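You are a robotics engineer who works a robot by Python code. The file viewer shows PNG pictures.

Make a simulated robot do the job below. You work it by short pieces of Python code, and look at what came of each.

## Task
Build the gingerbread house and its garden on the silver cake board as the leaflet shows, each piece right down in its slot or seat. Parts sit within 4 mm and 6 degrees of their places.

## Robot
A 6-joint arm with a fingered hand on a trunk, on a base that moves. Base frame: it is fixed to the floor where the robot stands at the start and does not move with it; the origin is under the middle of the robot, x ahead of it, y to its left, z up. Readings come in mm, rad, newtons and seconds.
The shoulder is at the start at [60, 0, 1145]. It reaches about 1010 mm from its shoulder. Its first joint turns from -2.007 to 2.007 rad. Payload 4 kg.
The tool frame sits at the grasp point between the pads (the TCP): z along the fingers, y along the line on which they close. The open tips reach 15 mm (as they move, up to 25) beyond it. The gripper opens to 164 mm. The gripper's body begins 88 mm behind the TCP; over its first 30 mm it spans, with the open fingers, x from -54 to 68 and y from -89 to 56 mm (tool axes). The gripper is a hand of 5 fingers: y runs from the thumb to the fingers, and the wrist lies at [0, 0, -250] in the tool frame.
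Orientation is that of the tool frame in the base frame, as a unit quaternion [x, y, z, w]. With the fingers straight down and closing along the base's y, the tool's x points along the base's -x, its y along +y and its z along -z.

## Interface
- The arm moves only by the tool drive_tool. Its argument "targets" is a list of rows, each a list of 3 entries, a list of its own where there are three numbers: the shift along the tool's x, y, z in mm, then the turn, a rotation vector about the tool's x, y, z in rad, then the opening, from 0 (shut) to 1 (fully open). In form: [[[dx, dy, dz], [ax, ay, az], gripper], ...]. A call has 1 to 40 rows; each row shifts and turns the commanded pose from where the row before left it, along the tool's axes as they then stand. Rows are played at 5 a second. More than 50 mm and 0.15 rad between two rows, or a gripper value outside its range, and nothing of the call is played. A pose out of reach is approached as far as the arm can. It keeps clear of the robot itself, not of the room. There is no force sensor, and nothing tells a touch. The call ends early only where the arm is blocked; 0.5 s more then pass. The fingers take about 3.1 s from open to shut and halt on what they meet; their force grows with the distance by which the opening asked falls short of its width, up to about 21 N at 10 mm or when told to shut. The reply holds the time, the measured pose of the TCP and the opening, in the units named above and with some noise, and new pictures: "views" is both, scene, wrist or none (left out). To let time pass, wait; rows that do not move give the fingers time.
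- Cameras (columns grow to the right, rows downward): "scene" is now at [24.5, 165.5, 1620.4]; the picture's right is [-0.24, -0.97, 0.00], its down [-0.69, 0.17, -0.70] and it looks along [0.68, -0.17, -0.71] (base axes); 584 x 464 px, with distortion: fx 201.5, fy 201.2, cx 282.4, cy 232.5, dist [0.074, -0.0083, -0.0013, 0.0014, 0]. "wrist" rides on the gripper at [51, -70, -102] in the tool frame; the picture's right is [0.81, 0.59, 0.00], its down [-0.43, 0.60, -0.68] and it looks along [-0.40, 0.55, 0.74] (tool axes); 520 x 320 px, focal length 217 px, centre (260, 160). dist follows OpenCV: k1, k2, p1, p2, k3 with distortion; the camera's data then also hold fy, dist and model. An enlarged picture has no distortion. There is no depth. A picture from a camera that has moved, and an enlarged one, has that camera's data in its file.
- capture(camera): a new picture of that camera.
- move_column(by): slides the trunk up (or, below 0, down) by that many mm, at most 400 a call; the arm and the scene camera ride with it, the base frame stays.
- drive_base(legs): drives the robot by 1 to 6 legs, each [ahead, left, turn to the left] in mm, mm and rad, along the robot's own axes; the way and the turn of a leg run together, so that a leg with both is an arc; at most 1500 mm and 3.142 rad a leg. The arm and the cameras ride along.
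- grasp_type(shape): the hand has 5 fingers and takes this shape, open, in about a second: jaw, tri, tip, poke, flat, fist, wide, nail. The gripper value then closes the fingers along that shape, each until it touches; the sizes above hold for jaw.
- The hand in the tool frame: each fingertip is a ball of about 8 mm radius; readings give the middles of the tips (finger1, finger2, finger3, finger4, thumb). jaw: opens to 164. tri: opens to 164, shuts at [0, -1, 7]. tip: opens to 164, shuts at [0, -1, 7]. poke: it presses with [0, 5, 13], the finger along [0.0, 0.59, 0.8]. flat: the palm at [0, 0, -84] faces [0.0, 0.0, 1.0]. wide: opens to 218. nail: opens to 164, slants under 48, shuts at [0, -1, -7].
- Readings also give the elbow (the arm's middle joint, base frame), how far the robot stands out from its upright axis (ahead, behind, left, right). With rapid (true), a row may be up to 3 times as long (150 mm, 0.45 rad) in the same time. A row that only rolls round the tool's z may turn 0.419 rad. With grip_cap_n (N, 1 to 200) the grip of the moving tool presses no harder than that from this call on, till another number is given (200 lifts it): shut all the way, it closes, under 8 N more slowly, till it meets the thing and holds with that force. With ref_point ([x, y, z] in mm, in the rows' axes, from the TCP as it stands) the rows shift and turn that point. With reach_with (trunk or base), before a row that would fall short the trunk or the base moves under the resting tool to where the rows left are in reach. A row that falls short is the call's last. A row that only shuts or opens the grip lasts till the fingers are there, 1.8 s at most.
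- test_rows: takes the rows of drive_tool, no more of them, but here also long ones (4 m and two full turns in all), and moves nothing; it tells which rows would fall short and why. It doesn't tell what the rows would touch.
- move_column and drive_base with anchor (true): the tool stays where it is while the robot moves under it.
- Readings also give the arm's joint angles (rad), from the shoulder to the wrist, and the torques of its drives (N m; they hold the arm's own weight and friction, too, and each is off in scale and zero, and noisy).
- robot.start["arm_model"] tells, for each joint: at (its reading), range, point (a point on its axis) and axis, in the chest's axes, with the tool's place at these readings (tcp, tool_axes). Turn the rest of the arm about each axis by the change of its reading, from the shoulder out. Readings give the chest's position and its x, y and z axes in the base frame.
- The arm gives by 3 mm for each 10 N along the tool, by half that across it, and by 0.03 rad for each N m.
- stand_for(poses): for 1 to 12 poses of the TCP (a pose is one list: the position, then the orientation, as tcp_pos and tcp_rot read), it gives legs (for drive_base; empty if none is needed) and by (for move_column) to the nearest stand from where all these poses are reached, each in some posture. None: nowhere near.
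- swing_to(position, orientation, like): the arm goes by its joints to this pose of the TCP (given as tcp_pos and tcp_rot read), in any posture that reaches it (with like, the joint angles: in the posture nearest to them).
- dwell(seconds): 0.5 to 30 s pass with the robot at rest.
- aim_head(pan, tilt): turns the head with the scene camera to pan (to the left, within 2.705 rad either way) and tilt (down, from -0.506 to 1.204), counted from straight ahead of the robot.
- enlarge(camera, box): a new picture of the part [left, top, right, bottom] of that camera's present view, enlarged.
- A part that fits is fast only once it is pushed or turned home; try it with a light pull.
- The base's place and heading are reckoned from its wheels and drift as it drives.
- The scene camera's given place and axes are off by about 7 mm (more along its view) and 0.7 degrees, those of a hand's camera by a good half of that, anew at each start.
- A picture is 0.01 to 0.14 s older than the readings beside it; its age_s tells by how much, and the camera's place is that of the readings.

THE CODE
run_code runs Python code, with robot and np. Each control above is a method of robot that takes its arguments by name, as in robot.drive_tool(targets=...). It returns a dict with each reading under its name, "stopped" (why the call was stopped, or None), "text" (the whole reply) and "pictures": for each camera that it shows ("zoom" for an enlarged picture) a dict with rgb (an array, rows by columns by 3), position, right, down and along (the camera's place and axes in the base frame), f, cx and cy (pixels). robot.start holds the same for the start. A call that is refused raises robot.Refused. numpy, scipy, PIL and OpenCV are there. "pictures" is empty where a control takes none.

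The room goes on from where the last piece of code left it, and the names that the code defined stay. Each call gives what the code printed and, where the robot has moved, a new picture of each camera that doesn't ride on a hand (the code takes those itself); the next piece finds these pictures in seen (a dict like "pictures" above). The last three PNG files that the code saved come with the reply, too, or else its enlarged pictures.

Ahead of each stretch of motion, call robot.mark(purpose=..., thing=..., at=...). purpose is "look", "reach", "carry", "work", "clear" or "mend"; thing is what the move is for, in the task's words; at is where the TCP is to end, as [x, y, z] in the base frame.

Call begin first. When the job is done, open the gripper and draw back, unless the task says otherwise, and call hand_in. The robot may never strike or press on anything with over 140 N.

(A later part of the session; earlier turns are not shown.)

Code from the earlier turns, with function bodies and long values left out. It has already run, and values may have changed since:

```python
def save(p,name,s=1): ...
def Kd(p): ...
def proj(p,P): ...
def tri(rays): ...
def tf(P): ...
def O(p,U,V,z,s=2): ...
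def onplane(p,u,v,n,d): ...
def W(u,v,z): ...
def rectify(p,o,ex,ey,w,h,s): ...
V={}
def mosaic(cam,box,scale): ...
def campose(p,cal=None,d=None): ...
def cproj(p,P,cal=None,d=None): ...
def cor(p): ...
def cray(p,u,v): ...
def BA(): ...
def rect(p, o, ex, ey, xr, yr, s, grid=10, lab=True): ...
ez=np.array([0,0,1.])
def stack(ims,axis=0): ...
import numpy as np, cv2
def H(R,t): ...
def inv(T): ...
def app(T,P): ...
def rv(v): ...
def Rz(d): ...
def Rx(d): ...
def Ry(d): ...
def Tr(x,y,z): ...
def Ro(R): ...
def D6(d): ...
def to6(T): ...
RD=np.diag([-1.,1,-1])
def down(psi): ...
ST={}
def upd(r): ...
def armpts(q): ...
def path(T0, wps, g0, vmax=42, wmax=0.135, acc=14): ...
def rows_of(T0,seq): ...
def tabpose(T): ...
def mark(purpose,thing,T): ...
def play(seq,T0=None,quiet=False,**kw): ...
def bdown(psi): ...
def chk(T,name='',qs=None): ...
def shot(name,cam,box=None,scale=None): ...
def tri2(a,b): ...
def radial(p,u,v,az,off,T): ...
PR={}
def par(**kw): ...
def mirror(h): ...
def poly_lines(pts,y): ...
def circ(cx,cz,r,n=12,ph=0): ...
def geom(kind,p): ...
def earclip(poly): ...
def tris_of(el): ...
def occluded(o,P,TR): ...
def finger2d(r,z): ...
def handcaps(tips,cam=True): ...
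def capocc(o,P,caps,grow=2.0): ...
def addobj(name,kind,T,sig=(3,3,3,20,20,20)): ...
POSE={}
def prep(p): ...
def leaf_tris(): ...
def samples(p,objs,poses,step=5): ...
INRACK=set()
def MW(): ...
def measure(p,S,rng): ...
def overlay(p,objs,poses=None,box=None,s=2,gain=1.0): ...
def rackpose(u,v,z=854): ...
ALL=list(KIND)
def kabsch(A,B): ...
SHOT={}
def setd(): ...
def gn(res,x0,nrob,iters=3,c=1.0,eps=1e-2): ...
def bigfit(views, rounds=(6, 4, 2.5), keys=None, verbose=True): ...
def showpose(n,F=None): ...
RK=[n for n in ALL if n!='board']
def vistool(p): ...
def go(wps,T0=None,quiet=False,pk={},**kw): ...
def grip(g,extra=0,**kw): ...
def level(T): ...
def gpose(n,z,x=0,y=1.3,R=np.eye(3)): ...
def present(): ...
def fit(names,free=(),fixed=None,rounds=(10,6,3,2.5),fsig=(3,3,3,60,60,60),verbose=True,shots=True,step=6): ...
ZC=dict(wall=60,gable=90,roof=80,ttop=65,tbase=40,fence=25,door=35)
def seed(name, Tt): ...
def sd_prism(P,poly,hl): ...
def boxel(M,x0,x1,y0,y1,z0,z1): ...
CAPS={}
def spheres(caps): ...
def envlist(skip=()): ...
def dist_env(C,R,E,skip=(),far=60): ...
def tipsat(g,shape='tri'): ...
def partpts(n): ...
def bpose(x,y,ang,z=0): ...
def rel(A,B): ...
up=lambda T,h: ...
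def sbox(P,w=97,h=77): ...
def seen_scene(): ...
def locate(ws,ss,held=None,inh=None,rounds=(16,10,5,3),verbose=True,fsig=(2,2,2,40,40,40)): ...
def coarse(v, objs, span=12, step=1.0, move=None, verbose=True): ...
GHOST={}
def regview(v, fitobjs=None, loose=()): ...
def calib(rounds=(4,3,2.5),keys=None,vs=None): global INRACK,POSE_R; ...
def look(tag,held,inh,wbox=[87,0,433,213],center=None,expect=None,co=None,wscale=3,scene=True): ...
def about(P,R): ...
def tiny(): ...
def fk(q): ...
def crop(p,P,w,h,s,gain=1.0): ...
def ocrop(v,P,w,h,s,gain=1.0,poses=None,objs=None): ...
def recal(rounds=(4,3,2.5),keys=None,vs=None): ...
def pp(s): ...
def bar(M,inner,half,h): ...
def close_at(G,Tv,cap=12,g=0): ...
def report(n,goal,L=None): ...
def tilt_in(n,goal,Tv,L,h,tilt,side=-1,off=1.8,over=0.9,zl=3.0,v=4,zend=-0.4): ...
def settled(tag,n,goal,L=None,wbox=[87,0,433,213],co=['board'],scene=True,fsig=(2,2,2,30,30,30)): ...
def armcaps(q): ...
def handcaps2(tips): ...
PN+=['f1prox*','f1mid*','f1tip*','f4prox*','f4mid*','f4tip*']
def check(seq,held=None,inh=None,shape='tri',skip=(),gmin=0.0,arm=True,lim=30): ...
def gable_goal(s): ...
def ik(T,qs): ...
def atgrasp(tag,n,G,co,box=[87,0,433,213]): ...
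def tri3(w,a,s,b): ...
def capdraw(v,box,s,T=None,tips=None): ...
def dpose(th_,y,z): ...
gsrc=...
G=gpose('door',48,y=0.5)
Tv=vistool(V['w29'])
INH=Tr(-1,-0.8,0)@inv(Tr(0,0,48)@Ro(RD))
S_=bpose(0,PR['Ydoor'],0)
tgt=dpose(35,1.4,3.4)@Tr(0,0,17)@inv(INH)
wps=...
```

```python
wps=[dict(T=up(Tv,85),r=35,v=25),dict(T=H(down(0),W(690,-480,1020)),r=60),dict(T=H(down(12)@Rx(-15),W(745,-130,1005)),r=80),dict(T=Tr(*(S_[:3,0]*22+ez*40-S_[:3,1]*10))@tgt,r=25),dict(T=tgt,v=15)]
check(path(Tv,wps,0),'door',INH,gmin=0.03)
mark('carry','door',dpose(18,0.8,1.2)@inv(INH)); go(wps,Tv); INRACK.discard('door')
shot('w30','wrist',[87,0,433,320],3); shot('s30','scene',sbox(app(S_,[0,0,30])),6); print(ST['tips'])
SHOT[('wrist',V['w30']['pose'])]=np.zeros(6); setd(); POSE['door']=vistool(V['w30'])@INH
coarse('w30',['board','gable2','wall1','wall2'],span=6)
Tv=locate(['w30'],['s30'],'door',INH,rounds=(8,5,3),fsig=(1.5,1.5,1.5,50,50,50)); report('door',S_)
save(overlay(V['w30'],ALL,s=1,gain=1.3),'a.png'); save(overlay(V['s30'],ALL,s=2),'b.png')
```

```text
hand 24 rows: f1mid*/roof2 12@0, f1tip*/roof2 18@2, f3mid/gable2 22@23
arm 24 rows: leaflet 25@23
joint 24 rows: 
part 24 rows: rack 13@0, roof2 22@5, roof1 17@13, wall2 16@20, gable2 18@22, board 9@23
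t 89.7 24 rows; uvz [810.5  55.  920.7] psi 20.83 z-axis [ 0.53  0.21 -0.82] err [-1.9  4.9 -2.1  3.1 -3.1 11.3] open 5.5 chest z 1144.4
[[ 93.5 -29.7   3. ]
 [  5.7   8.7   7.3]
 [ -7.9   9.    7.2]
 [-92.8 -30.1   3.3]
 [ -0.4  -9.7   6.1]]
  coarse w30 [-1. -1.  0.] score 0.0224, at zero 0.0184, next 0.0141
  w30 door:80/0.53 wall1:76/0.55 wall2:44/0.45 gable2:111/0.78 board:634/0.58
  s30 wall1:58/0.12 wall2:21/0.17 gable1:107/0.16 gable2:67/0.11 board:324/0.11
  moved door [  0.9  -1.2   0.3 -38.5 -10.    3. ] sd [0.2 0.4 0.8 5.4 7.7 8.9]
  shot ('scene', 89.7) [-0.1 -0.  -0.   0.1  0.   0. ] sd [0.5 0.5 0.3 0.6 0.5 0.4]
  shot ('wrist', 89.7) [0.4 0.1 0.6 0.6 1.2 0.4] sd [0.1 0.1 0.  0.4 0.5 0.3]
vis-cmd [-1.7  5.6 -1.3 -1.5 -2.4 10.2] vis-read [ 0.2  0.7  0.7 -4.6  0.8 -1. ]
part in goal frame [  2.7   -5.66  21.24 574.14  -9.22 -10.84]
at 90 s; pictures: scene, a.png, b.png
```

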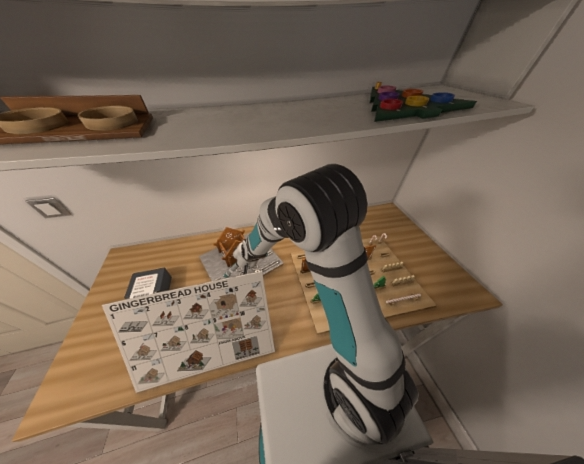

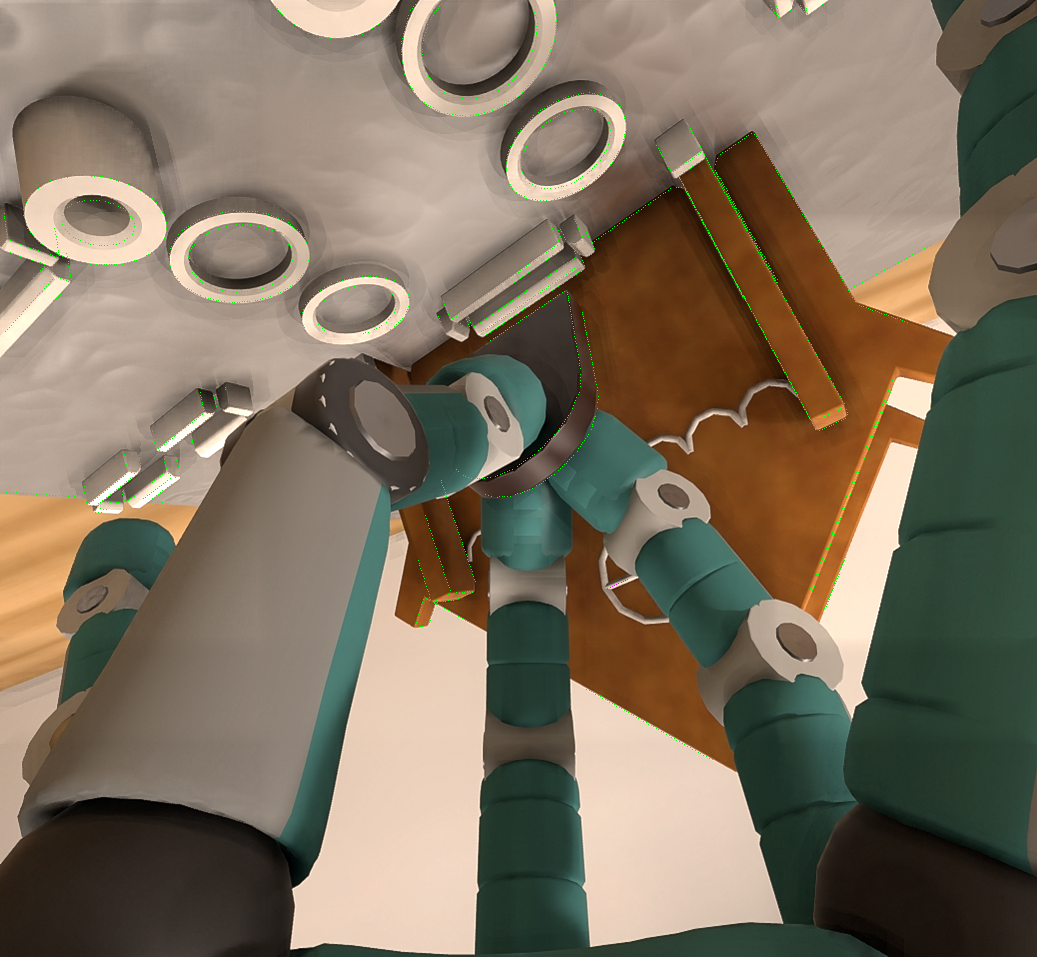

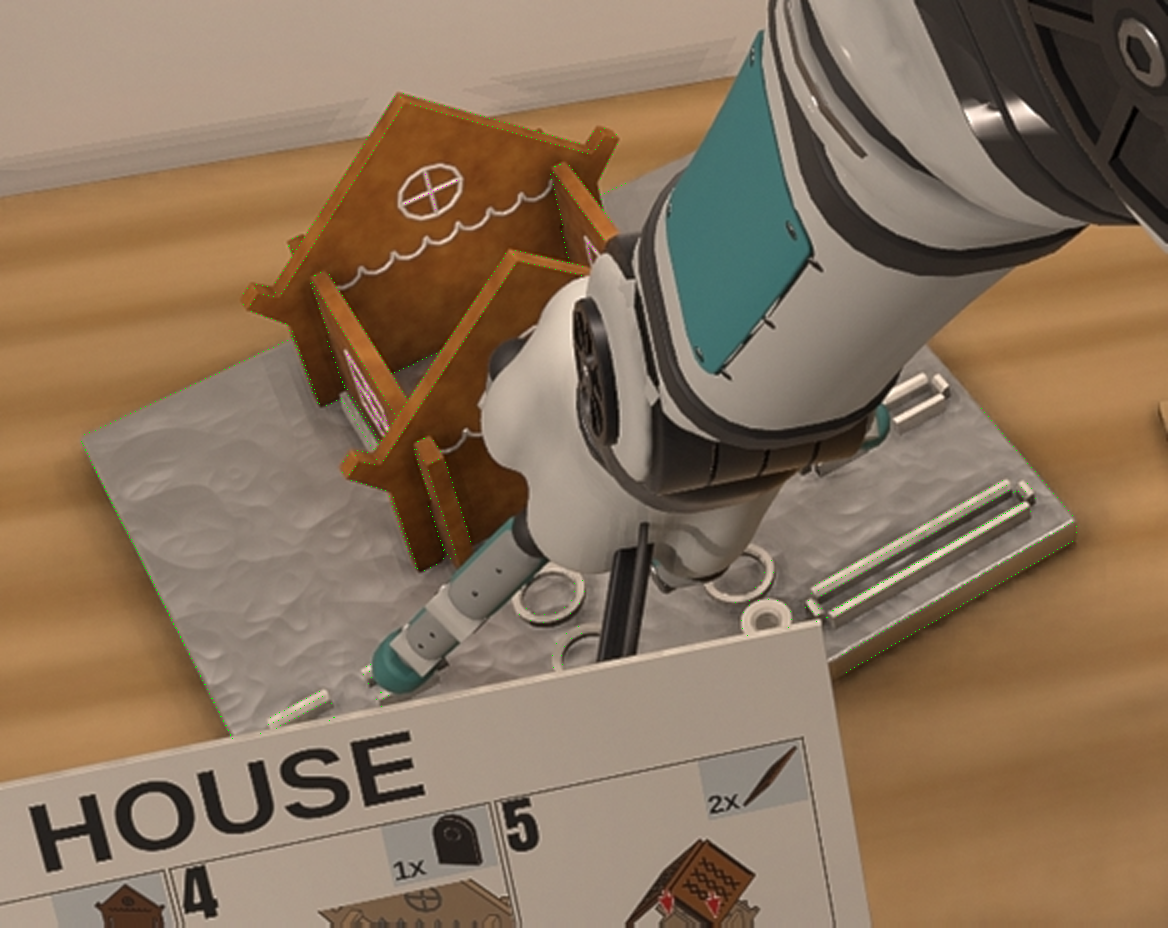

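```python
HOUSE=['wall1','wall2','gable1','gable2']
regview('w30',['board']+HOUSE,loose=['door']); regview('s30',['board']+HOUSE,loose=['door'])
par(cri=(5.6,1),gri=(10.8,1))
recal((5,3,2.5,2)); pp('Ydoor Idoor Rdoor rhd Xgum Ygum1 Ygum2 hgum gri gro Xcane Ycane hcane cri cro Xtree Ytree Xfence Yfence')
for n in HOUSE: POSE[n]=GHOST[n+'_b'][1].copy(); print(n,to6(inv(POSE['board'])@POSE[n]).round(1))
S_=bpose(0,PR['Ydoor'],0); ZC['door']=41
shot('w30z','wrist',[215,65,302,172],6); setd()
POSE['door']=vistool(V['w30'])@INH
fit(['w30','w30z'],free=['door'],rounds=(10,6,3,2.5),fsig=(1.5,0.5,0.8,50,50,50)); report('door',S_)
Tv=vistool(V['w30']); print('inh',to6(inv(Tv)@POSE['door']@Tr(0,0,48)@Ro(RD)).round(1))
save(overlay(V['w30z'],ALL,s=2,gain=1.5),'a.png')
```

```text
2  s0_r1:962/0.12 s0_r2:597/0.16 s0_r3:620/0.13 s1_rackL:891/0.13 s1_rackR:586/0.15 w3:759/0.21 s3:449/0.16 w4:573/0.16 w2:1144/0.19 s1_board:592/0.13 s0_b:256/0.09 w0_b:273/0.12 w6:679/0.18 s6:397/0.20 w10:627/0.20 s10:350/0.16 w12:585/0.19 w16:452/0.14 w22:415/0.15 w23:660/0.19 s23:494/0.14 w27:855/0.19 s27:579/0.15 w28:275/0.31 s28:818/0.14 w30:770/0.29 s30:497/0.12
CAL {'scene': array([ -6.19,  -3.64,  -4.87,  -1.21, -11.08,   8.78]), 'wrist': array([-2.23, -1.67,  1.84, -0.91, -0.7 , -0.22]), 'base': array([2.23, 0.42, 1.4 ])} sd [0.84 1.29 1.44 0.65 0.95 0.93 0.51 1.19 1.22 0.7  1.01 1.02 0.67 0.75 0.77]
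{'Ydoor': -64.15, 'Idoor': 18.66, 'Rdoor': 17.85, 'rhd': 7.12, 'Xgum': 31.87, 'Ygum1': -92.51, 'Ygum2': -126.35, 'hgum': 3.28, 'gri': 10.3, 'gro': 13.86, 'Xcane': 26.91, 'Ycane': -159.19, 'hcane': 15.35, 'cri': 5.94, 'cro': 9.51, 'Xtree': 111.67, 'Ytree': -94.48, 'Xfence': 94.81, 'Yfence': -159.32}
wall1 [ -51.8   -0.6    0.1   -1.7   -0.9 1564.9]
wall2 [  51.7   -0.8   -0.2   -1.7    0.3 1565.9]
gable1 [-0.2 49.1 -0.5 -1.8 -1.2 -0. ]
gable2 [ -0.8 -50.2  -0.4  -1.7  -0.4  -0.9]
  w30 door:82/0.58 wall1:97/0.55 wall2:42/0.25 gable2:115/0.18 board:633/0.31
  w30z door:170/0.74 wall2:6/0.22 gable2:19/0.24 board:335/0.65
  moved door [  0.7  -1.4   0.2 -27.2  -7.2 -17.6] sd [0.1 0.2 0.3 1.9 2.  3.3]
  shot ('wrist', 89.7) [0.2 0.  0.3 0.9 0.9 0.5] sd [0.1 0.1 0.  0.3 0.4 0.2]
part in goal frame [  2.62  -6.13  21.53 584.57  -0.51 -29.91]
inh [-1.4 -0.9 -0.2 27.4 -7.3 17.6]
at 90 s; pictures: a.png
```

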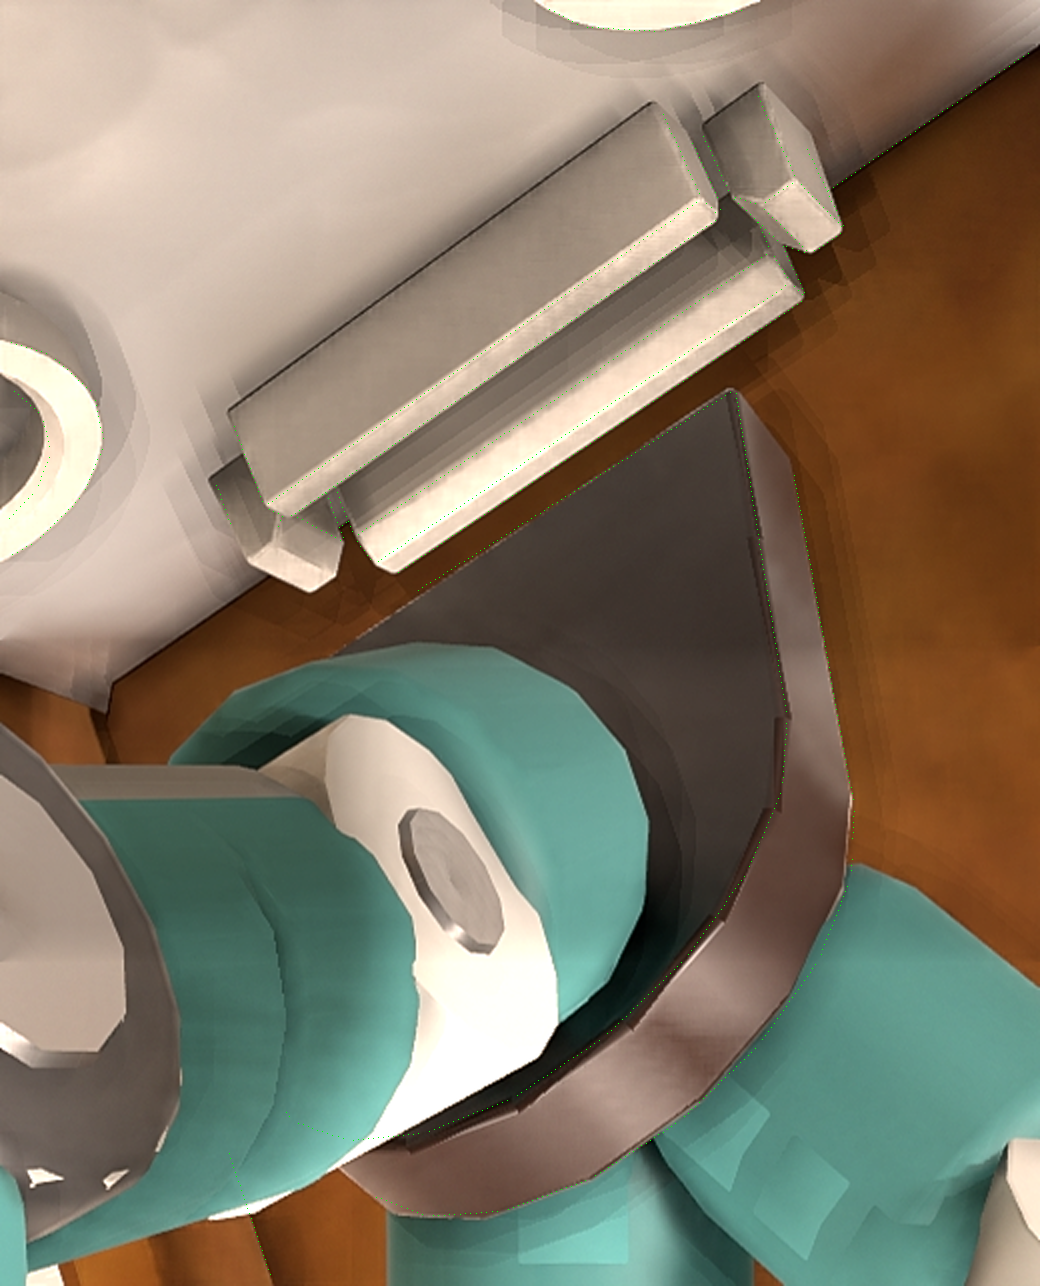

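```python
INH=inv(Tv)@POSE['door']; I=inv(INH)
def doorlook(tag,inh,fs=(1,0.4,0.6,40,25,25),rounds=(12,8,4,2.5),show=True):
    w='w%s'%tag; shot(w,'wrist',[87,0,433,213],3); shot(w+'z','wrist',[215,65,302,172],6)
    SHOT[('wrist',V[w]['pose'])]=np.zeros(6); setd(); POSE['door']=vistool(V[w])@inh
    coarse(w,['board','gable2','wall1'],span=5,verbose=False); POSE['door']=vistool(V[w])@inh
    fit([w],fixed=['board']+HOUSE,rounds=(8,5,3),verbose=False); POSE['door']=vistool(V[w])@inh
    fit([w,w+'z'],free=['door'],rounds=rounds,fsig=fs); Tv=vistool(V[w]); d=rel(S_,POSE['door'])
    print('door x %.1f y %.1f z %.1f lean %.1f ry %.0f rz %.0f'%(*d[:3],np.degrees(d[3]/1e3),*d[4:]),'vis-cmd',rel(ST['C'],Tv).round(1))
    if show: save(overlay(V[w+'z'],ALL,s=1,gain=1.5),'a.png')
    return Tv
go([dict(T=dpose(33.5,-1.5,10.3)@I,v=5)],Tv)
Tv=doorlook(31,INH)
```

```text
t 90.8 3 rows; uvz [814.2  58.1 909.3] psi 22.92 z-axis [ 0.53  0.22 -0.82] err [-0.7 -0.4 -0.4  8.1  1.8 -1.4] open 4.2 chest z 1144.4
  w31 door:74/0.48 wall1:37/0.20 wall2:33/0.24 gable2:77/0.20 board:588/0.31
  w31z door:161/0.97 gable2:20/0.56 board:175/0.52
  moved door [-1.9 -0.2 -0.4 -4.1 40.7 26.9] sd [0.1 0.1 0.2 1.8 2.1 3.6]
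  shot ('wrist', 90.8) [ 0.1  1.8 -0.5  2.4 -1.4  0.3] sd [0.1 0.  0.  0.3 0.3 0.2]
door x -1.9 y -1.9 z 9.3 lean 32.9 ry 32 rz 38 vis-cmd [ 0.1 -0.4  0.3  6.5  0.4 -0.2]
at 91 s; pictures: scene, a.png
```

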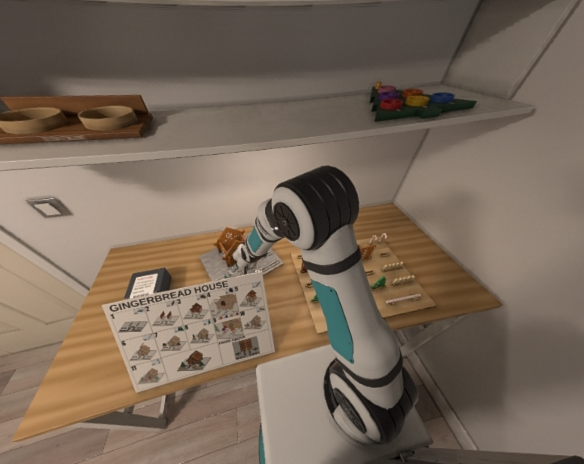

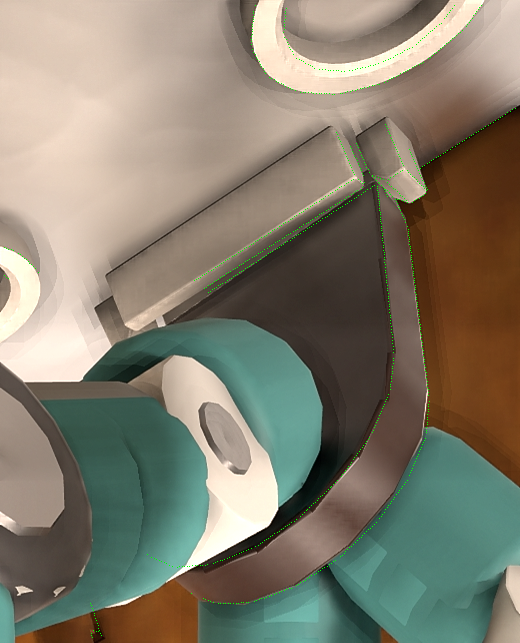

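```python
INH=inv(Tv)@POSE['door']; I=inv(INH)
go([dict(T=dpose(33,-1.0,9.0)@I,v=2,r=1),dict(T=dpose(33,1.2,3.4)@I,v=3)],Tv)
Tv=doorlook(32,INH); print(ST['tips'])
```

```text
t 93.0 10 rows; uvz [816.3  59.8 902.8] psi 21.32 z-axis [ 0.55  0.18 -0.82] err [-0.  -0.8 -0.5 -3.8 -0.5 -4.1] open 4.2 chest z 1144.5
  w32 door:68/0.59 wall1:109/0.33 wall2:29/0.24 gable2:72/0.27 board:563/0.34
  w32z door:136/0.92 gable2:17/0.52 board:173/0.55
  moved door [ -1.5  -1.5  -0.1 -28.2  38.2 -21.1] sd [0.1 0.2 0.3 3.  2.7 4.5]
  shot ('wrist', 93.0) [-0.   0.6  1.3  0.3 -0.7  0.5] sd [0.  0.  0.  0.3 0.3 0.2]
door x -1.8 y 0.5 z 4.5 lean 31.6 ry 43 rz -6 vis-cmd [ 0.2  1.3 -1.4 -5.   0.6 -3.5]
[[ 93.5 -29.7   3. ]
 [  5.6   8.    7.1]
 [ -6.8   8.8   7.2]
 [-92.8 -30.1   3.3]
 [  0.3 -10.2   6.9]]
at 93 s; pictures: scene, a.png
```

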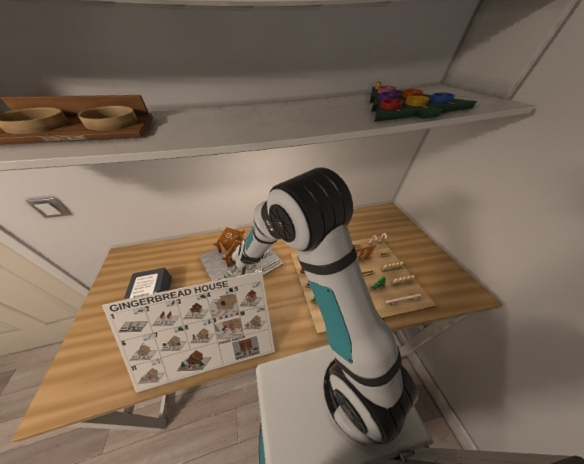

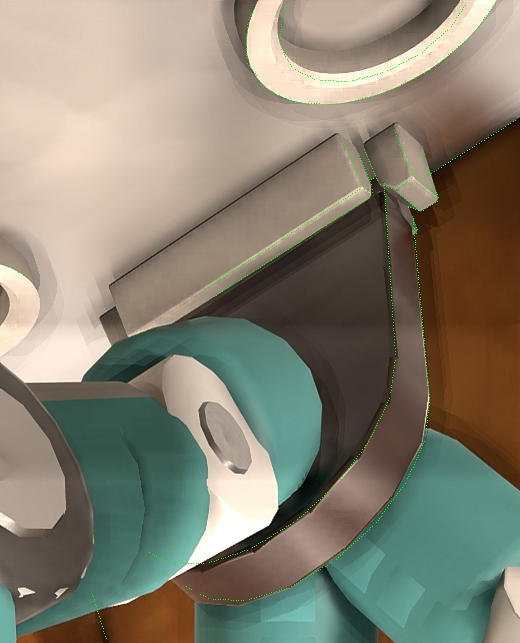

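```python
pc=np.array([-1.0,-0.8,7.0]); Rh=Tv[:3,:3].copy()
print('pinch now',app(inv(S_)@Tv,pc),'cmd',app(inv(S_)@ST['C'],pc),'tilt',np.degrees(np.arccos(-Rh[2,2])))
Rh=S_[:3,:3]@Rx(35)@RD
def pinch(y,z,x=0,R=None):
    R=Rh if R is None else R; return H(R,app(S_,[x,y,z])-R@pc)
def handgap(T,tips,objs=('gable2',)):
    C,R,L=spheres(handcaps(tips)); E=[e for e in envlist() if e[0] in objs]; d,w=dist_env(app(T,C),R,E,skip=list(CAPS)); i=d.argmin(); return PN[L[i]],round(d[i],1)
for y in (-14,-12,-11,-10): print(y,handgap(pinch(y,40),ST['tips']),handgap(pinch(y,40),tipsat(0.08)))
tiny()
```

```text
pinch now [ -0.51 -20.65  40.07] cmd [ -0.22 -20.95  38.13] tilt 35.12704170226441
-14 ('f3mid', np.float64(4.1)) ('f3mid', np.float64(1.8))
-12 ('f3mid', np.float64(2.1)) ('f3mid', np.float64(-0.2))
-11 ('f3mid', np.float64(1.1)) ('f3mid', np.float64(-1.2))
-10 ('f3mid', np.float64(0.1)) ('f3mid', np.float64(-2.2))
at 93 s; pictures: a.png
```

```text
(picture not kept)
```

```python
mark('work','door',pinch(-12,39.6))
go([dict(T=pinch(-16.2,39.6,-0.3),v=2.5,r=2),dict(T=pinch(-12,39.5,-0.3),v=2.5)])
inh=inv(ST['C'])@dpose(18,0.6,1.3)@Tr(-1,0,0)
Tv=doorlook(33,inh,fs=(1.5,1.5,1.5,80,50,50),rounds=(16,10,6,3)); print(ST['tips']); print('pinch now',app(inv(S_)@Tv,pc))
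```

```text
t 94.7 7 rows; uvz [823.   62.1 907.1] psi 21.88 z-axis [ 0.54  0.21 -0.82] err [-0.2 -0.6 -3.9 -2.4  0.  -4. ] open 4.2 chest z 1145.1
  w33 door:88/0.43 wall1:92/0.82 wall2:14/0.17 gable2:99/0.28 board:476/0.35
  w33z door:184/0.54 gable2:21/0.16 board:81/0.46
  moved door [ -2.8  -5.    4.6  31.3  42.8 -44.8] sd [0.2 0.5 0.2 5.5 2.2 3.4]
  shot ('wrist', 94.7) [ 0.7  0.2 -0.6 -0.6  0.5  0.6] sd [0.1 0.  0.  0.3 0.4 0.2]
door x -3.3 y -7.4 z 6.5 lean 20.1 ry 47 rz -36 vis-cmd [-0.4 -0.3 -3.1 -6.  -2.  -3. ]
[[ 93.5 -29.7   3. ]
 [  6.    8.6   7.1]
 [ -6.8   8.8   7.2]
 [-92.8 -30.1   3.3]
 [ -0.2  -9.4   6.1]]
pinch now [  0.14 -14.    41.85]
at 95 s; pictures: scene, a.png
```

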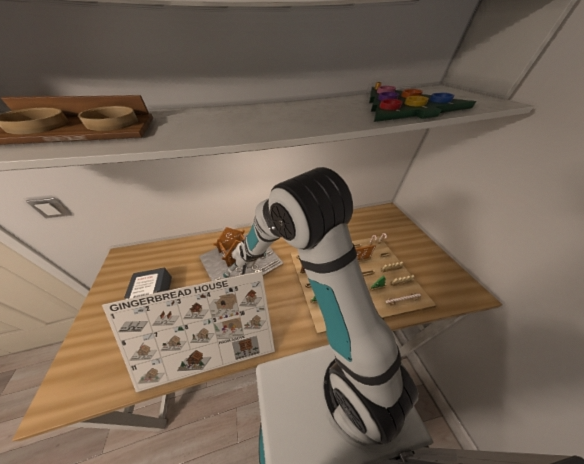

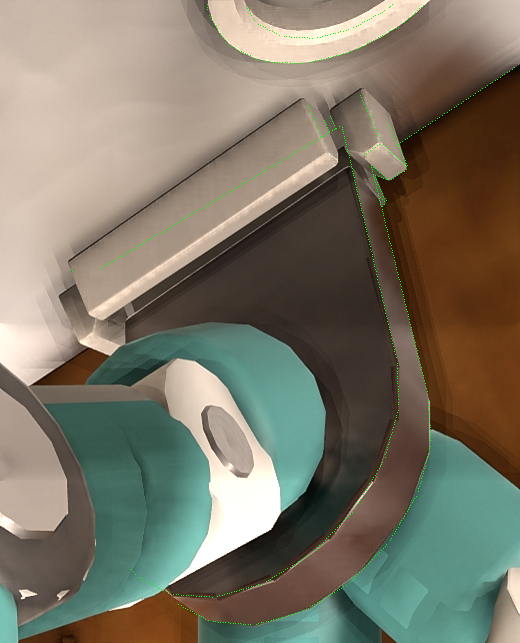

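```python
def score(names,n):
    tot=0;cnt=0
    for v in names:
        S=samples(V[v],[n],POSE,step=6); S2,m,w=measure(V[v],S,3); e=np.abs(((S2[:,9:11]-m)*S2[:,4:6]).sum(1)); tot+=(e<1.2).sum(); cnt+=len(S)
    return tot,cnt
res_=[]
for th_ in (18,24,30,35):
    for dz in (0,2.5):
        P0=app(inv(S_)@Tv,pc); POSE['door']=S_@Tr(P0[0],P0[1],P0[2]+dz)@Ro(Rx(th_)@Ry(3))@Tr(0,0,-41)
        fit(['w33','w33z'],free=['door'],fixed=[],shots=False,rounds=(20,12,6,3),fsig=(1.5,0.5,1.5,80,50,50),verbose=False)
        d=rel(S_,POSE['door']); sc=score(['w33','w33z'],'door'); res_.append((sc[0],POSE['door'].copy())); print(th_,dz,d.round(1),sc)
POSE['door']=max(res_,key=lambda x:x[0])[1]
print(app(inv(S_)@POSE['door'],[[sx*17.5,sy*3.4,0] for sx in(-1,1) for sy in (-1,1)]))
save(stack([ocrop('w33z',app(S_,[-10,0,5]),330,260,3,gain=1.7),ocrop('w32z',app(S_,[-10,0,5]),330,260,3,gain=1.7,objs=['board'],poses={'board':POSE['board']})]),'a.png')
```

```text
18 0 [ -1.    0.5   5.7 398.9  27.3 -12. ] (np.int64(180), 269)
18 2.5 [ -0.6   1.6   5.7 410.   23.1  -8. ] (np.int64(194), 283)
24 0 [ -1.1   0.    5.8 398.6  27.7 -13.2] (np.int64(177), 272)
24 2.5 [ -0.    3.3   6.3 443.    9.1  -1.7] (np.int64(203), 303)
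30 0 [ -0.8   0.7   6.1 414.6  21.1 -20.1] (np.int64(197), 282)
30 2.5 [ -2.2   4.6   6.3 444.5 104.1   2.5] (np.int64(131), 289)
35 0 [   1.6   11.3    7.8  642.8   42.  -151.7] (np.int64(38), 190)
35 2.5 [ -2.1   6.7   8.4 508.6 116.3 -10. ] (np.int64(91), 280)
[[-17.52   0.24   5.04]
 [-17.5    6.38   7.96]
 [ 17.48   0.25   4.72]
 [ 17.5    6.39   7.64]]
at 95 s; pictures: a.png
```

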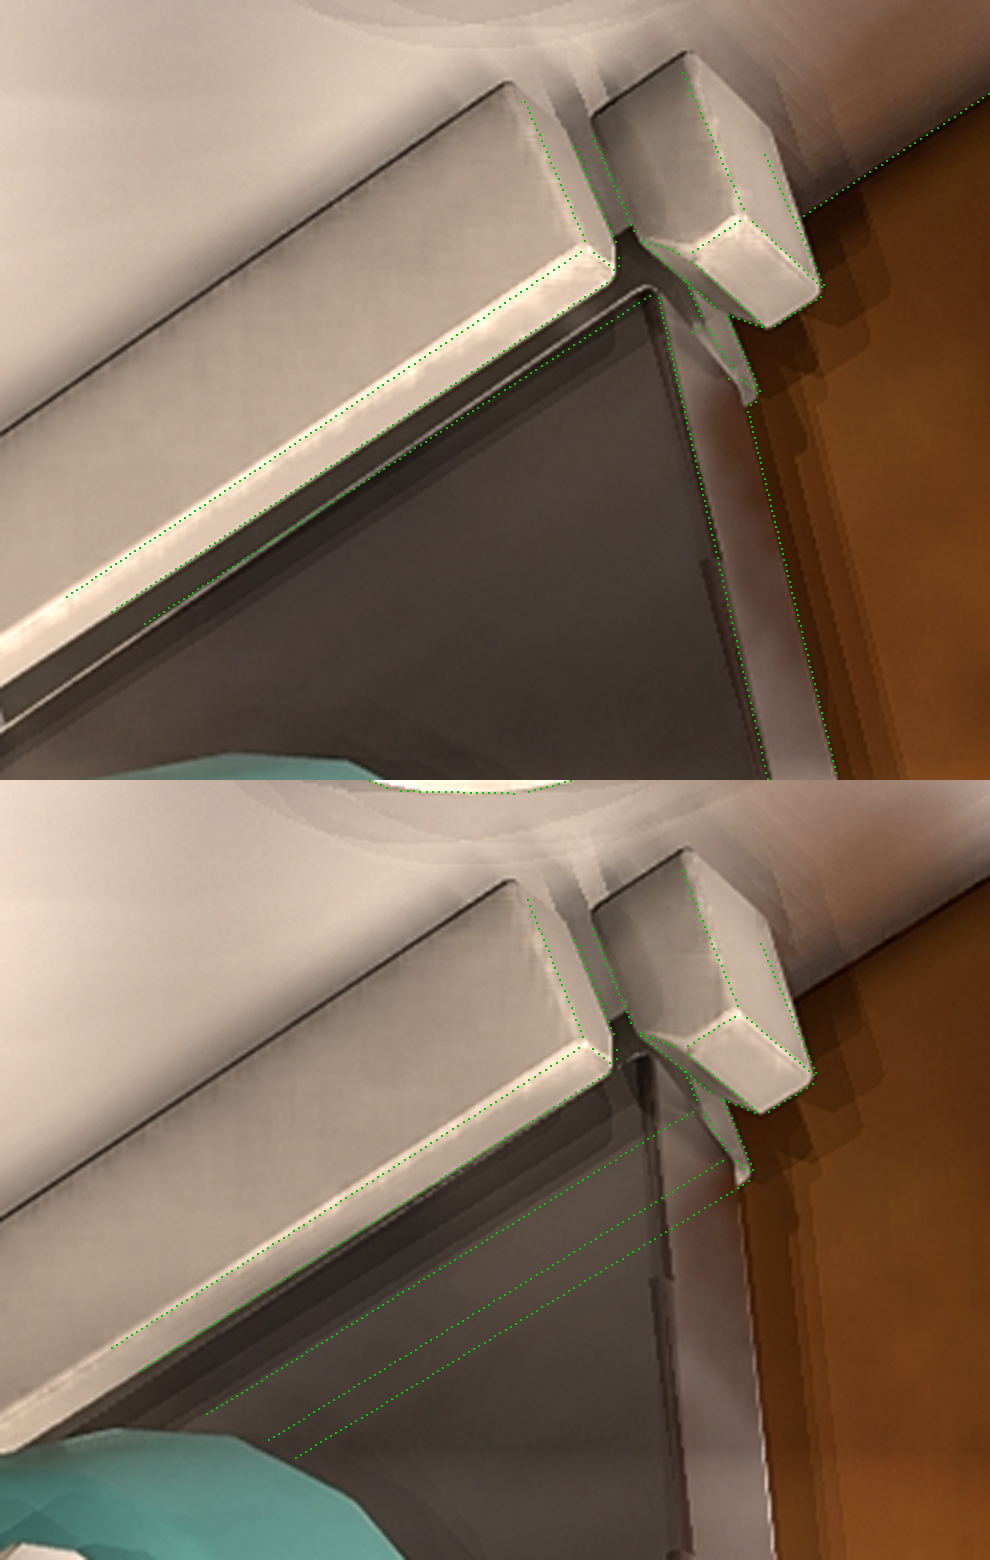

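```python
def Rphi(ph,ry=0): return S_[:3,:3]@Rx(ph)@Ry(ry)@RD
for ph,y in ((25,-17.5),(26,-18),(27,-18.8)): print(ph,handgap(pinch(y,41.8,0,Rphi(ph)),ST['tips']),handgap(pinch(y+1,39.5,0,Rphi(ph)),ST['tips']))
mark('mend','door',pinch(-17.7,41.8,0,Rphi(25.5)))
go([dict(T=pinch(-16,42,0,Rphi(32)),v=5,r=2),dict(T=pinch(-17.7,41.9,0,Rphi(25.5)),v=8)],pk=dict(wmax=0.135))
def doormulti(tag,ths,L=39.,show=True):
    w='w%s'%tag; shot(w,'wrist',[87,0,433,213],3); shot(w+'z','wrist',[215,65,302,172],6)
    SHOT[('wrist',V[w]['pose'])]=np.zeros(6); setd(); POSE['door']=S_@Tr(0,0,5)@Ro(Rx(ths[0]))
    coarse(w,['board','gable2','wall1'],span=5,verbose=False); fit([w],fixed=['board']+HOUSE,rounds=(8,5,3),verbose=False); fit([w,w+'z'],fixed=['board']+HOUSE,rounds=(3,2.5),verbose=False)
    Tv=vistool(V[w]); P0=app(inv(S_)@Tv,pc); out=[]; print('pinch',P0,'cmd',app(inv(S_)@ST['C'],pc))
    for th_ in ths:
        for dz in (-1.5,1.5):
            POSE['door']=S_@Tr(P0[0],P0[1],P0[2]+dz)@Ro(Rx(th_)@Ry(1.5))@Tr(0,0,-L)
            fit([w,w+'z'],free=['door'],fixed=[],shots=False,rounds=(20,12,6,3),fsig=(1.5,0.4,1.5,80,50,50),verbose=False)
            sc=score([w,w+'z'],'door'); out.append((sc[0]/sc[1],POSE['door'].copy()))
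    out.sort(key=lambda x:-x[0])
    for s,T in out[:3]: d=rel(S_,T); print('  %.2f door x %.1f y %.1f z %.1f lean %.1f ry %.0f rz %.0f'%(s,*d[:3],np.degrees(d[3]/1e3),*d[4:]))
    POSE['door']=out[0][1]
    if show: save(overlay(V[w+'z'],ALL,s=1.5,gain=1.6),'a.png')
    return Tv
Tv=doormulti(34,(25,22))
```

```text
25 ('f3prox', np.float64(3.1)) ('f3prox', np.float64(2.1))
26 ('f3prox', np.float64(4.5)) ('f3prox', np.float64(3.5))
27 ('f3mid', np.float64(5.8)) ('f3mid', np.float64(4.8))
t 96.8 8 rows; uvz [820.3  59.2 905.3] psi 21.64 z-axis [ 0.47  0.2  -0.86] err [ -1.6  -2.3   0.9 -95.4  16.9  -1.4] open 4.2 chest z 1144.6
pinch [  0.26 -16.95  40.42] cmd [  0.  -17.7  41.9]
  0.62 door x -1.1 y 0.4 z 5.0 lean 27.1 ry 39 rz -14
  0.61 door x -1.1 y 0.4 z 4.9 lean 27.0 ry 39 rz -16
  0.60 door x -1.0 y 1.5 z 4.5 lean 27.0 ry 41 rz 4
at 97 s; pictures: scene, a.png
```

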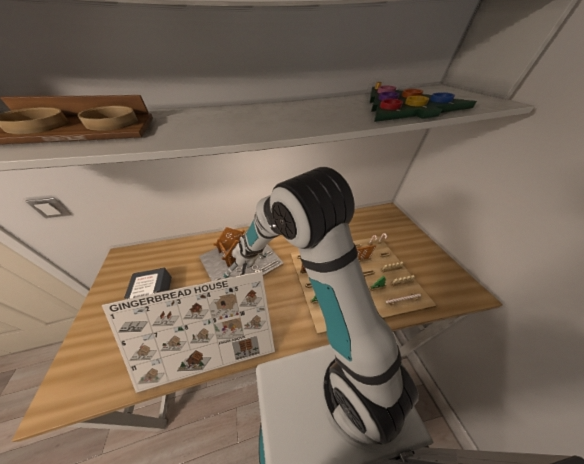

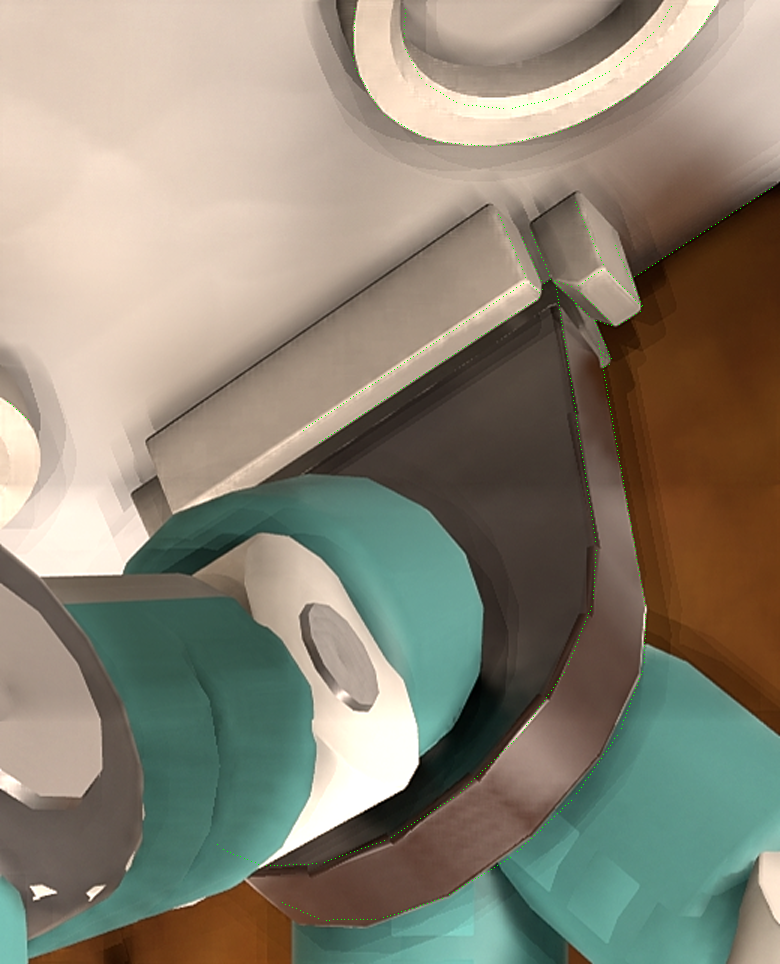

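```python
print(ST['r']['text']); print(rel(ST['C'],Tv)); 
q,e=ik(ST['C'],ST['q']); print(q,e)
print(robot.test_rows(targets=[[[0,0,0],[0.05,0,0],0],[[0,0,0],[0.045,0,0],0]])['text']); tiny()
```

```text
time: 96.8
tcp_pos: [786.2, 241.5, 905.3]
tcp_rot: [0.446, 0.854, 0.24, 0.117]
opening: 4.2
shape: tri
fingertips: [[93.5, -29.7, 3.0], [6.3, 7.4, 7.0], [-6.8, 8.8, 7.2], [-92.8, -30.1, 3.3], [0.2, -10.0, 7.1]]
joint angles: [-0.386, 0.497, 0.0, 2.059, 0.236, 0.044, -0.225]
joint torques: [1.08, -23.66, 0.32, -8.32, -0.01, -0.67, -0.12]
elbow: [473.5, 17.1, 1435.6]
joints allow a turn about the tool's z of: [3.491, -3.316]
trunk travel left (down, up): [-673.0, 317.0]
robot x, y, heading: [247.4, -114.1, 0.236]
stands out: [639.0, 348.0, 316.0, 313.0]
chest position: [252.1, -114.6, 1144.6]
chest axes: [[0.9729, 0.2311, -0.0012], [-0.2311, 0.9729, -0.0015], [0.0008, 0.0018, 1.0]]
head pan, tilt: [-0.237, 0.791]
[ -0.39  -0.65   1.6  -97.98  18.46  -3.11]
[-0.4   0.51  0.    1.99 -0.06  0.2   0.09] 2.323389168262164e-13
every row is in reach
fingertips at the last pose, as now bent (base frame): [[712.0, 304.0, 890.0], [792.0, 253.0, 902.0], [800.0, 243.0, 902.0], [819.0, 152.0, 888.0], [782.0, 239.0, 894.0]]
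at 97 s; pictures: scene, a.png
```

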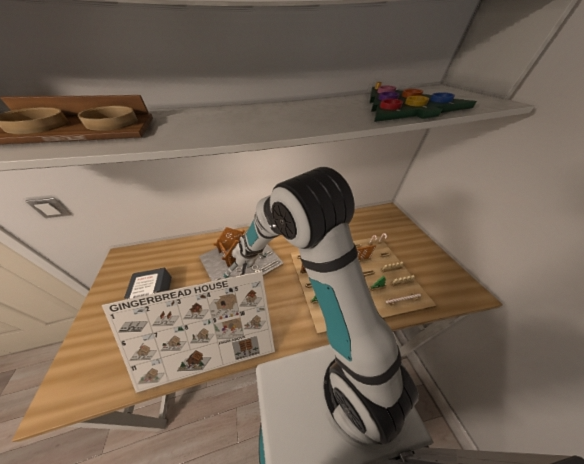

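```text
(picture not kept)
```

```python
r=upd(robot.drive_tool(targets=[[[0,0,0],[0,0,0],0]]*2)); print(r['time'],tabpose(ST['T']),ST['q'],rel(ST['C'],ST['T']).round(1),r['stopped']); tiny()
```

```text
97.2 uvz [820.3  59.3 905.4] psi 21.76 z-axis [ 0.47  0.21 -0.86] [-0.39  0.5   0.    2.06  0.24  0.04 -0.23] [ -1.5  -2.2   0.8 -96.   20.2  -3.4] None
at 97 s; pictures: scene, a.png
```

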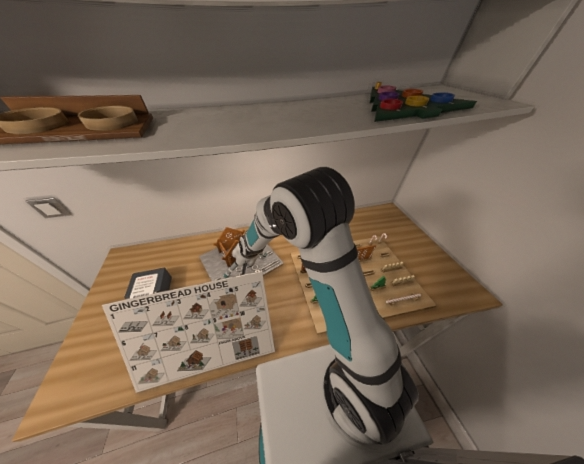

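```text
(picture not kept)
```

```python
ST['C']=Tv.copy()
go([dict(T=pinch(-18.6,41.6,0,Rphi(28.3)),v=5)]); print(ST['q'],rel(ST['C'],ST['T']).round(1))
if abs(rel(ST['C'],ST['T'])[3])<15:
    go([dict(T=pinch(-18.0,41.8,0,Rphi(25.5)),v=5)]); print(ST['q'])
Tv=doormulti(35,(25,27))
```

```text
t 98.5 4 rows; uvz [819.5  58.3 905.7] psi 21.41 z-axis [ 0.44  0.17 -0.88] err [-2.1 -1.8  0.1  1.9 -7.1  2.9] open 4.2 chest z 1144.6
[-0.4   0.5   0.    2.03 -0.17  0.12  0.2 ] [-2.1 -1.8  0.1  1.9 -7.1  2.9]
t 99.6 4 rows; uvz [821.6  59.1 906.1] psi 21.40 z-axis [ 0.41  0.15 -0.9 ] err [-2.2 -0.5  0.7 -1.7 -9.8  3.1] open 4.2 chest z 1144.6
[-0.4   0.51  0.    1.99 -0.11  0.19  0.14]
pinch [  1.27 -18.1   40.96] cmd [  0.  -18.   41.8]
  0.66 door x 1.0 y 0.7 z 5.4 lean 27.5 ry 22 rz -34
  0.63 door x 0.2 y -1.3 z 5.7 lean 26.5 ry 34 rz -39
  0.63 door x 0.2 y -1.2 z 5.6 lean 26.5 ry 34 rz -38
at 100 s; pictures: scene, a.png
```

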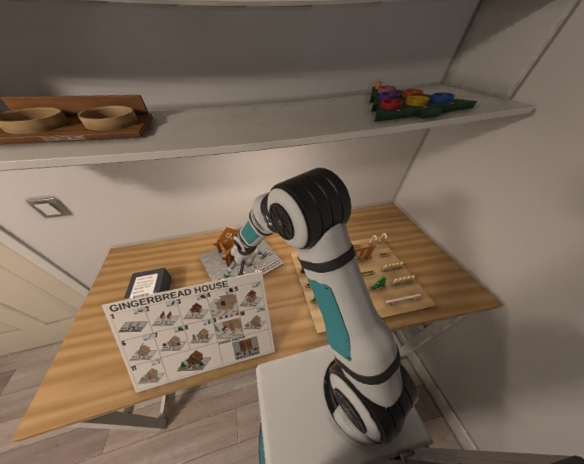

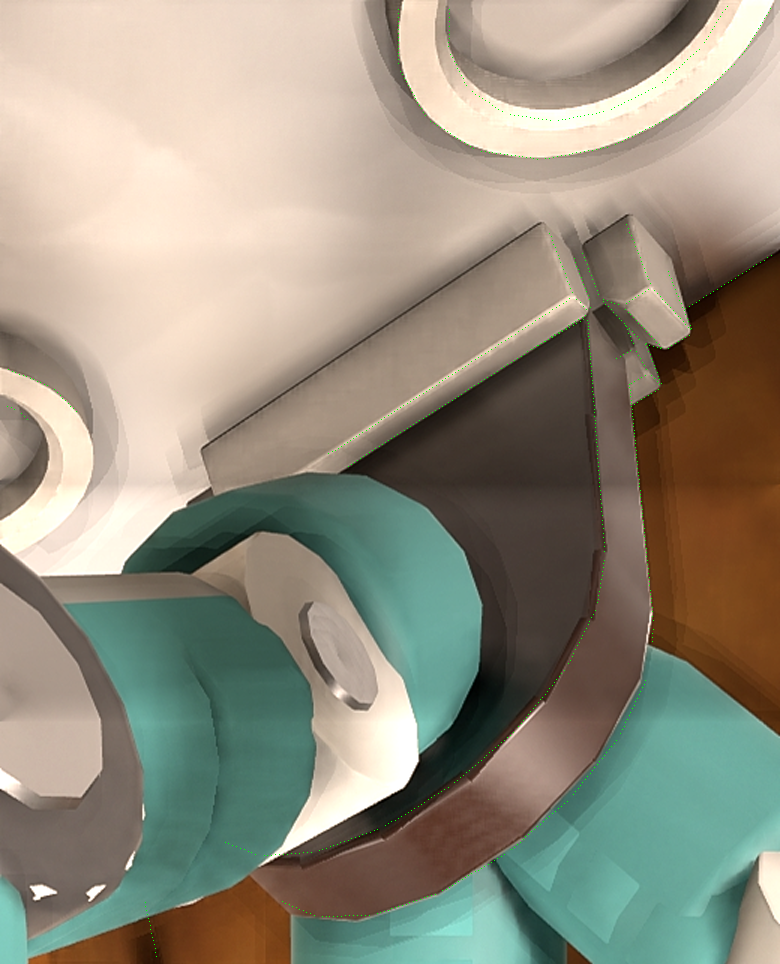

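```python
print(handgap(pinch(-14,39.5,0,Rphi(30)),ST['tips']),handgap(pinch(-13,39.5,0,Rphi(30)),ST['tips']))
ST['C']=Tv.copy(); mark('work','door',pinch(-13.8,39.2,0.6,Rphi(30)))
go([dict(T=pinch(-17.2,38.4,1.0,Rphi(25.7)),v=2,r=0.7),dict(T=pinch(-13.8,39.0,0.6,Rphi(30)),v=5)]); print(ST['q'])
Tv=doormulti(36,(20,23))
```

```text
('f3mid', np.float64(2.1)) ('f3mid', np.float64(1.1))
t 101.3 7 rows; uvz [824.5  61.5 905.9] psi 21.69 z-axis [ 0.45  0.18 -0.87] err [-0.4  0.7 -1.8 11.8  4.5 -1.4] open 4.3 chest z 1144.6
[-0.39  0.51  0.    2.03 -0.1   0.09  0.12]
pinch [  0.07 -14.27  39.66] cmd [  0.6 -13.8  39. ]
  0.66 door x -0.5 y -2.1 z 3.0 lean 20.2 ry 22 rz -44
  0.65 door x -0.0 y -0.5 z 2.7 lean 20.7 ry 18 rz -36
  0.57 door x -2.2 y -6.1 z 0.9 lean 14.1 ry 52 rz -8
at 101 s; pictures: scene, a.png
```

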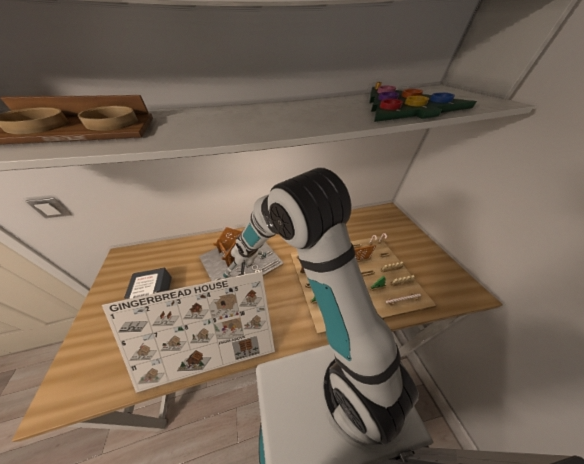

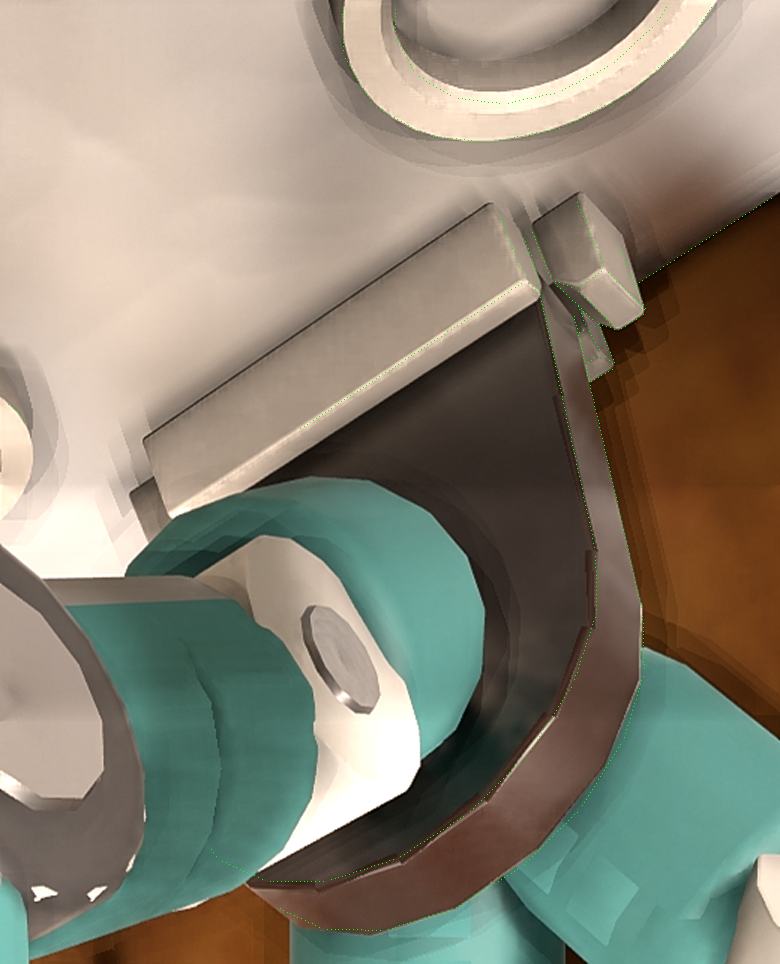

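```python
ST['C']=Tv.copy(); mark('clear','door',pinch(-16,62,0,Rphi(29)))
P1=pinch(-15.5,39.9,0,Rphi(29.5))
r=upd(robot.drive_tool(targets=rows_of(Tv,[(P1,0.075),(P1,0.075)]))); ST['g']=0.075; ST['C']=P1; print(r['opening'],ST['tips'][[1,2,4]].tolist())
def doorfree(tag,ths):
    w='w%s'%tag; shot(w,'wrist',[87,0,433,213],3); shot(w+'z','wrist',[215,40,302,147],6)
    SHOT[('wrist',V[w]['pose'])]=np.zeros(6); setd(); POSE['door']=dpose(ths[0],0.5,2)
    coarse(w,['board','gable2','wall1'],span=5,verbose=False); fit([w],fixed=['board']+HOUSE,rounds=(8,5,3),verbose=False); fit([w,w+'z'],fixed=['board']+HOUSE,rounds=(3,2.5),verbose=False)
    Tv=vistool(V[w]); print('pinch',app(inv(S_)@Tv,pc),'cmd',app(inv(S_)@ST['C'],pc)); out=[]; ZC['door']=0
    for th_ in ths:
        POSE['door']=dpose(th_,0.7*(th_>5),np.interp(th_,[0,17,22],[0,1,2.5]))
        fit([w,w+'z'],free=['door'],fixed=[],shots=False,rounds=(20,12,6,3),fsig=(0.7,0.3,0.6,80,20,20),verbose=False)
        sc=score([w,w+'z'],'door'); out.append((sc[0]/max(sc[1],1),POSE['door'].copy()))
    out.sort(key=lambda x:-x[0])
    for s,T in out[:2]: d=rel(S_,T); print('  %.2f door x %.1f y %.1f z %.1f lean %.1f ry %.0f rz %.0f'%(s,*d[:3],np.degrees(d[3]/1e3),*d[4:]))
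    POSE['door']=out[0][1]; save(overlay(V[w+'z'],ALL,s=1,gain=1.6),'a.png'); return Tv
Tv=doorfree(37,(20,23,26))
```

```text
9.6 [[6.7, 11.3, 7.2], [-9.3, 10.4, 7.0], [0.6, -11.7, 6.6]]
pinch [ -0.35 -14.21  39.42] cmd [ -0.  -15.5  39.9]
  0.76 door x 0.3 y 0.6 z 1.9 lean 20.5 ry 12 rz -37
  0.76 door x 0.4 y 0.6 z 2.4 lean 21.2 ry 8 rz -38
at 102 s; pictures: scene, a.png
```

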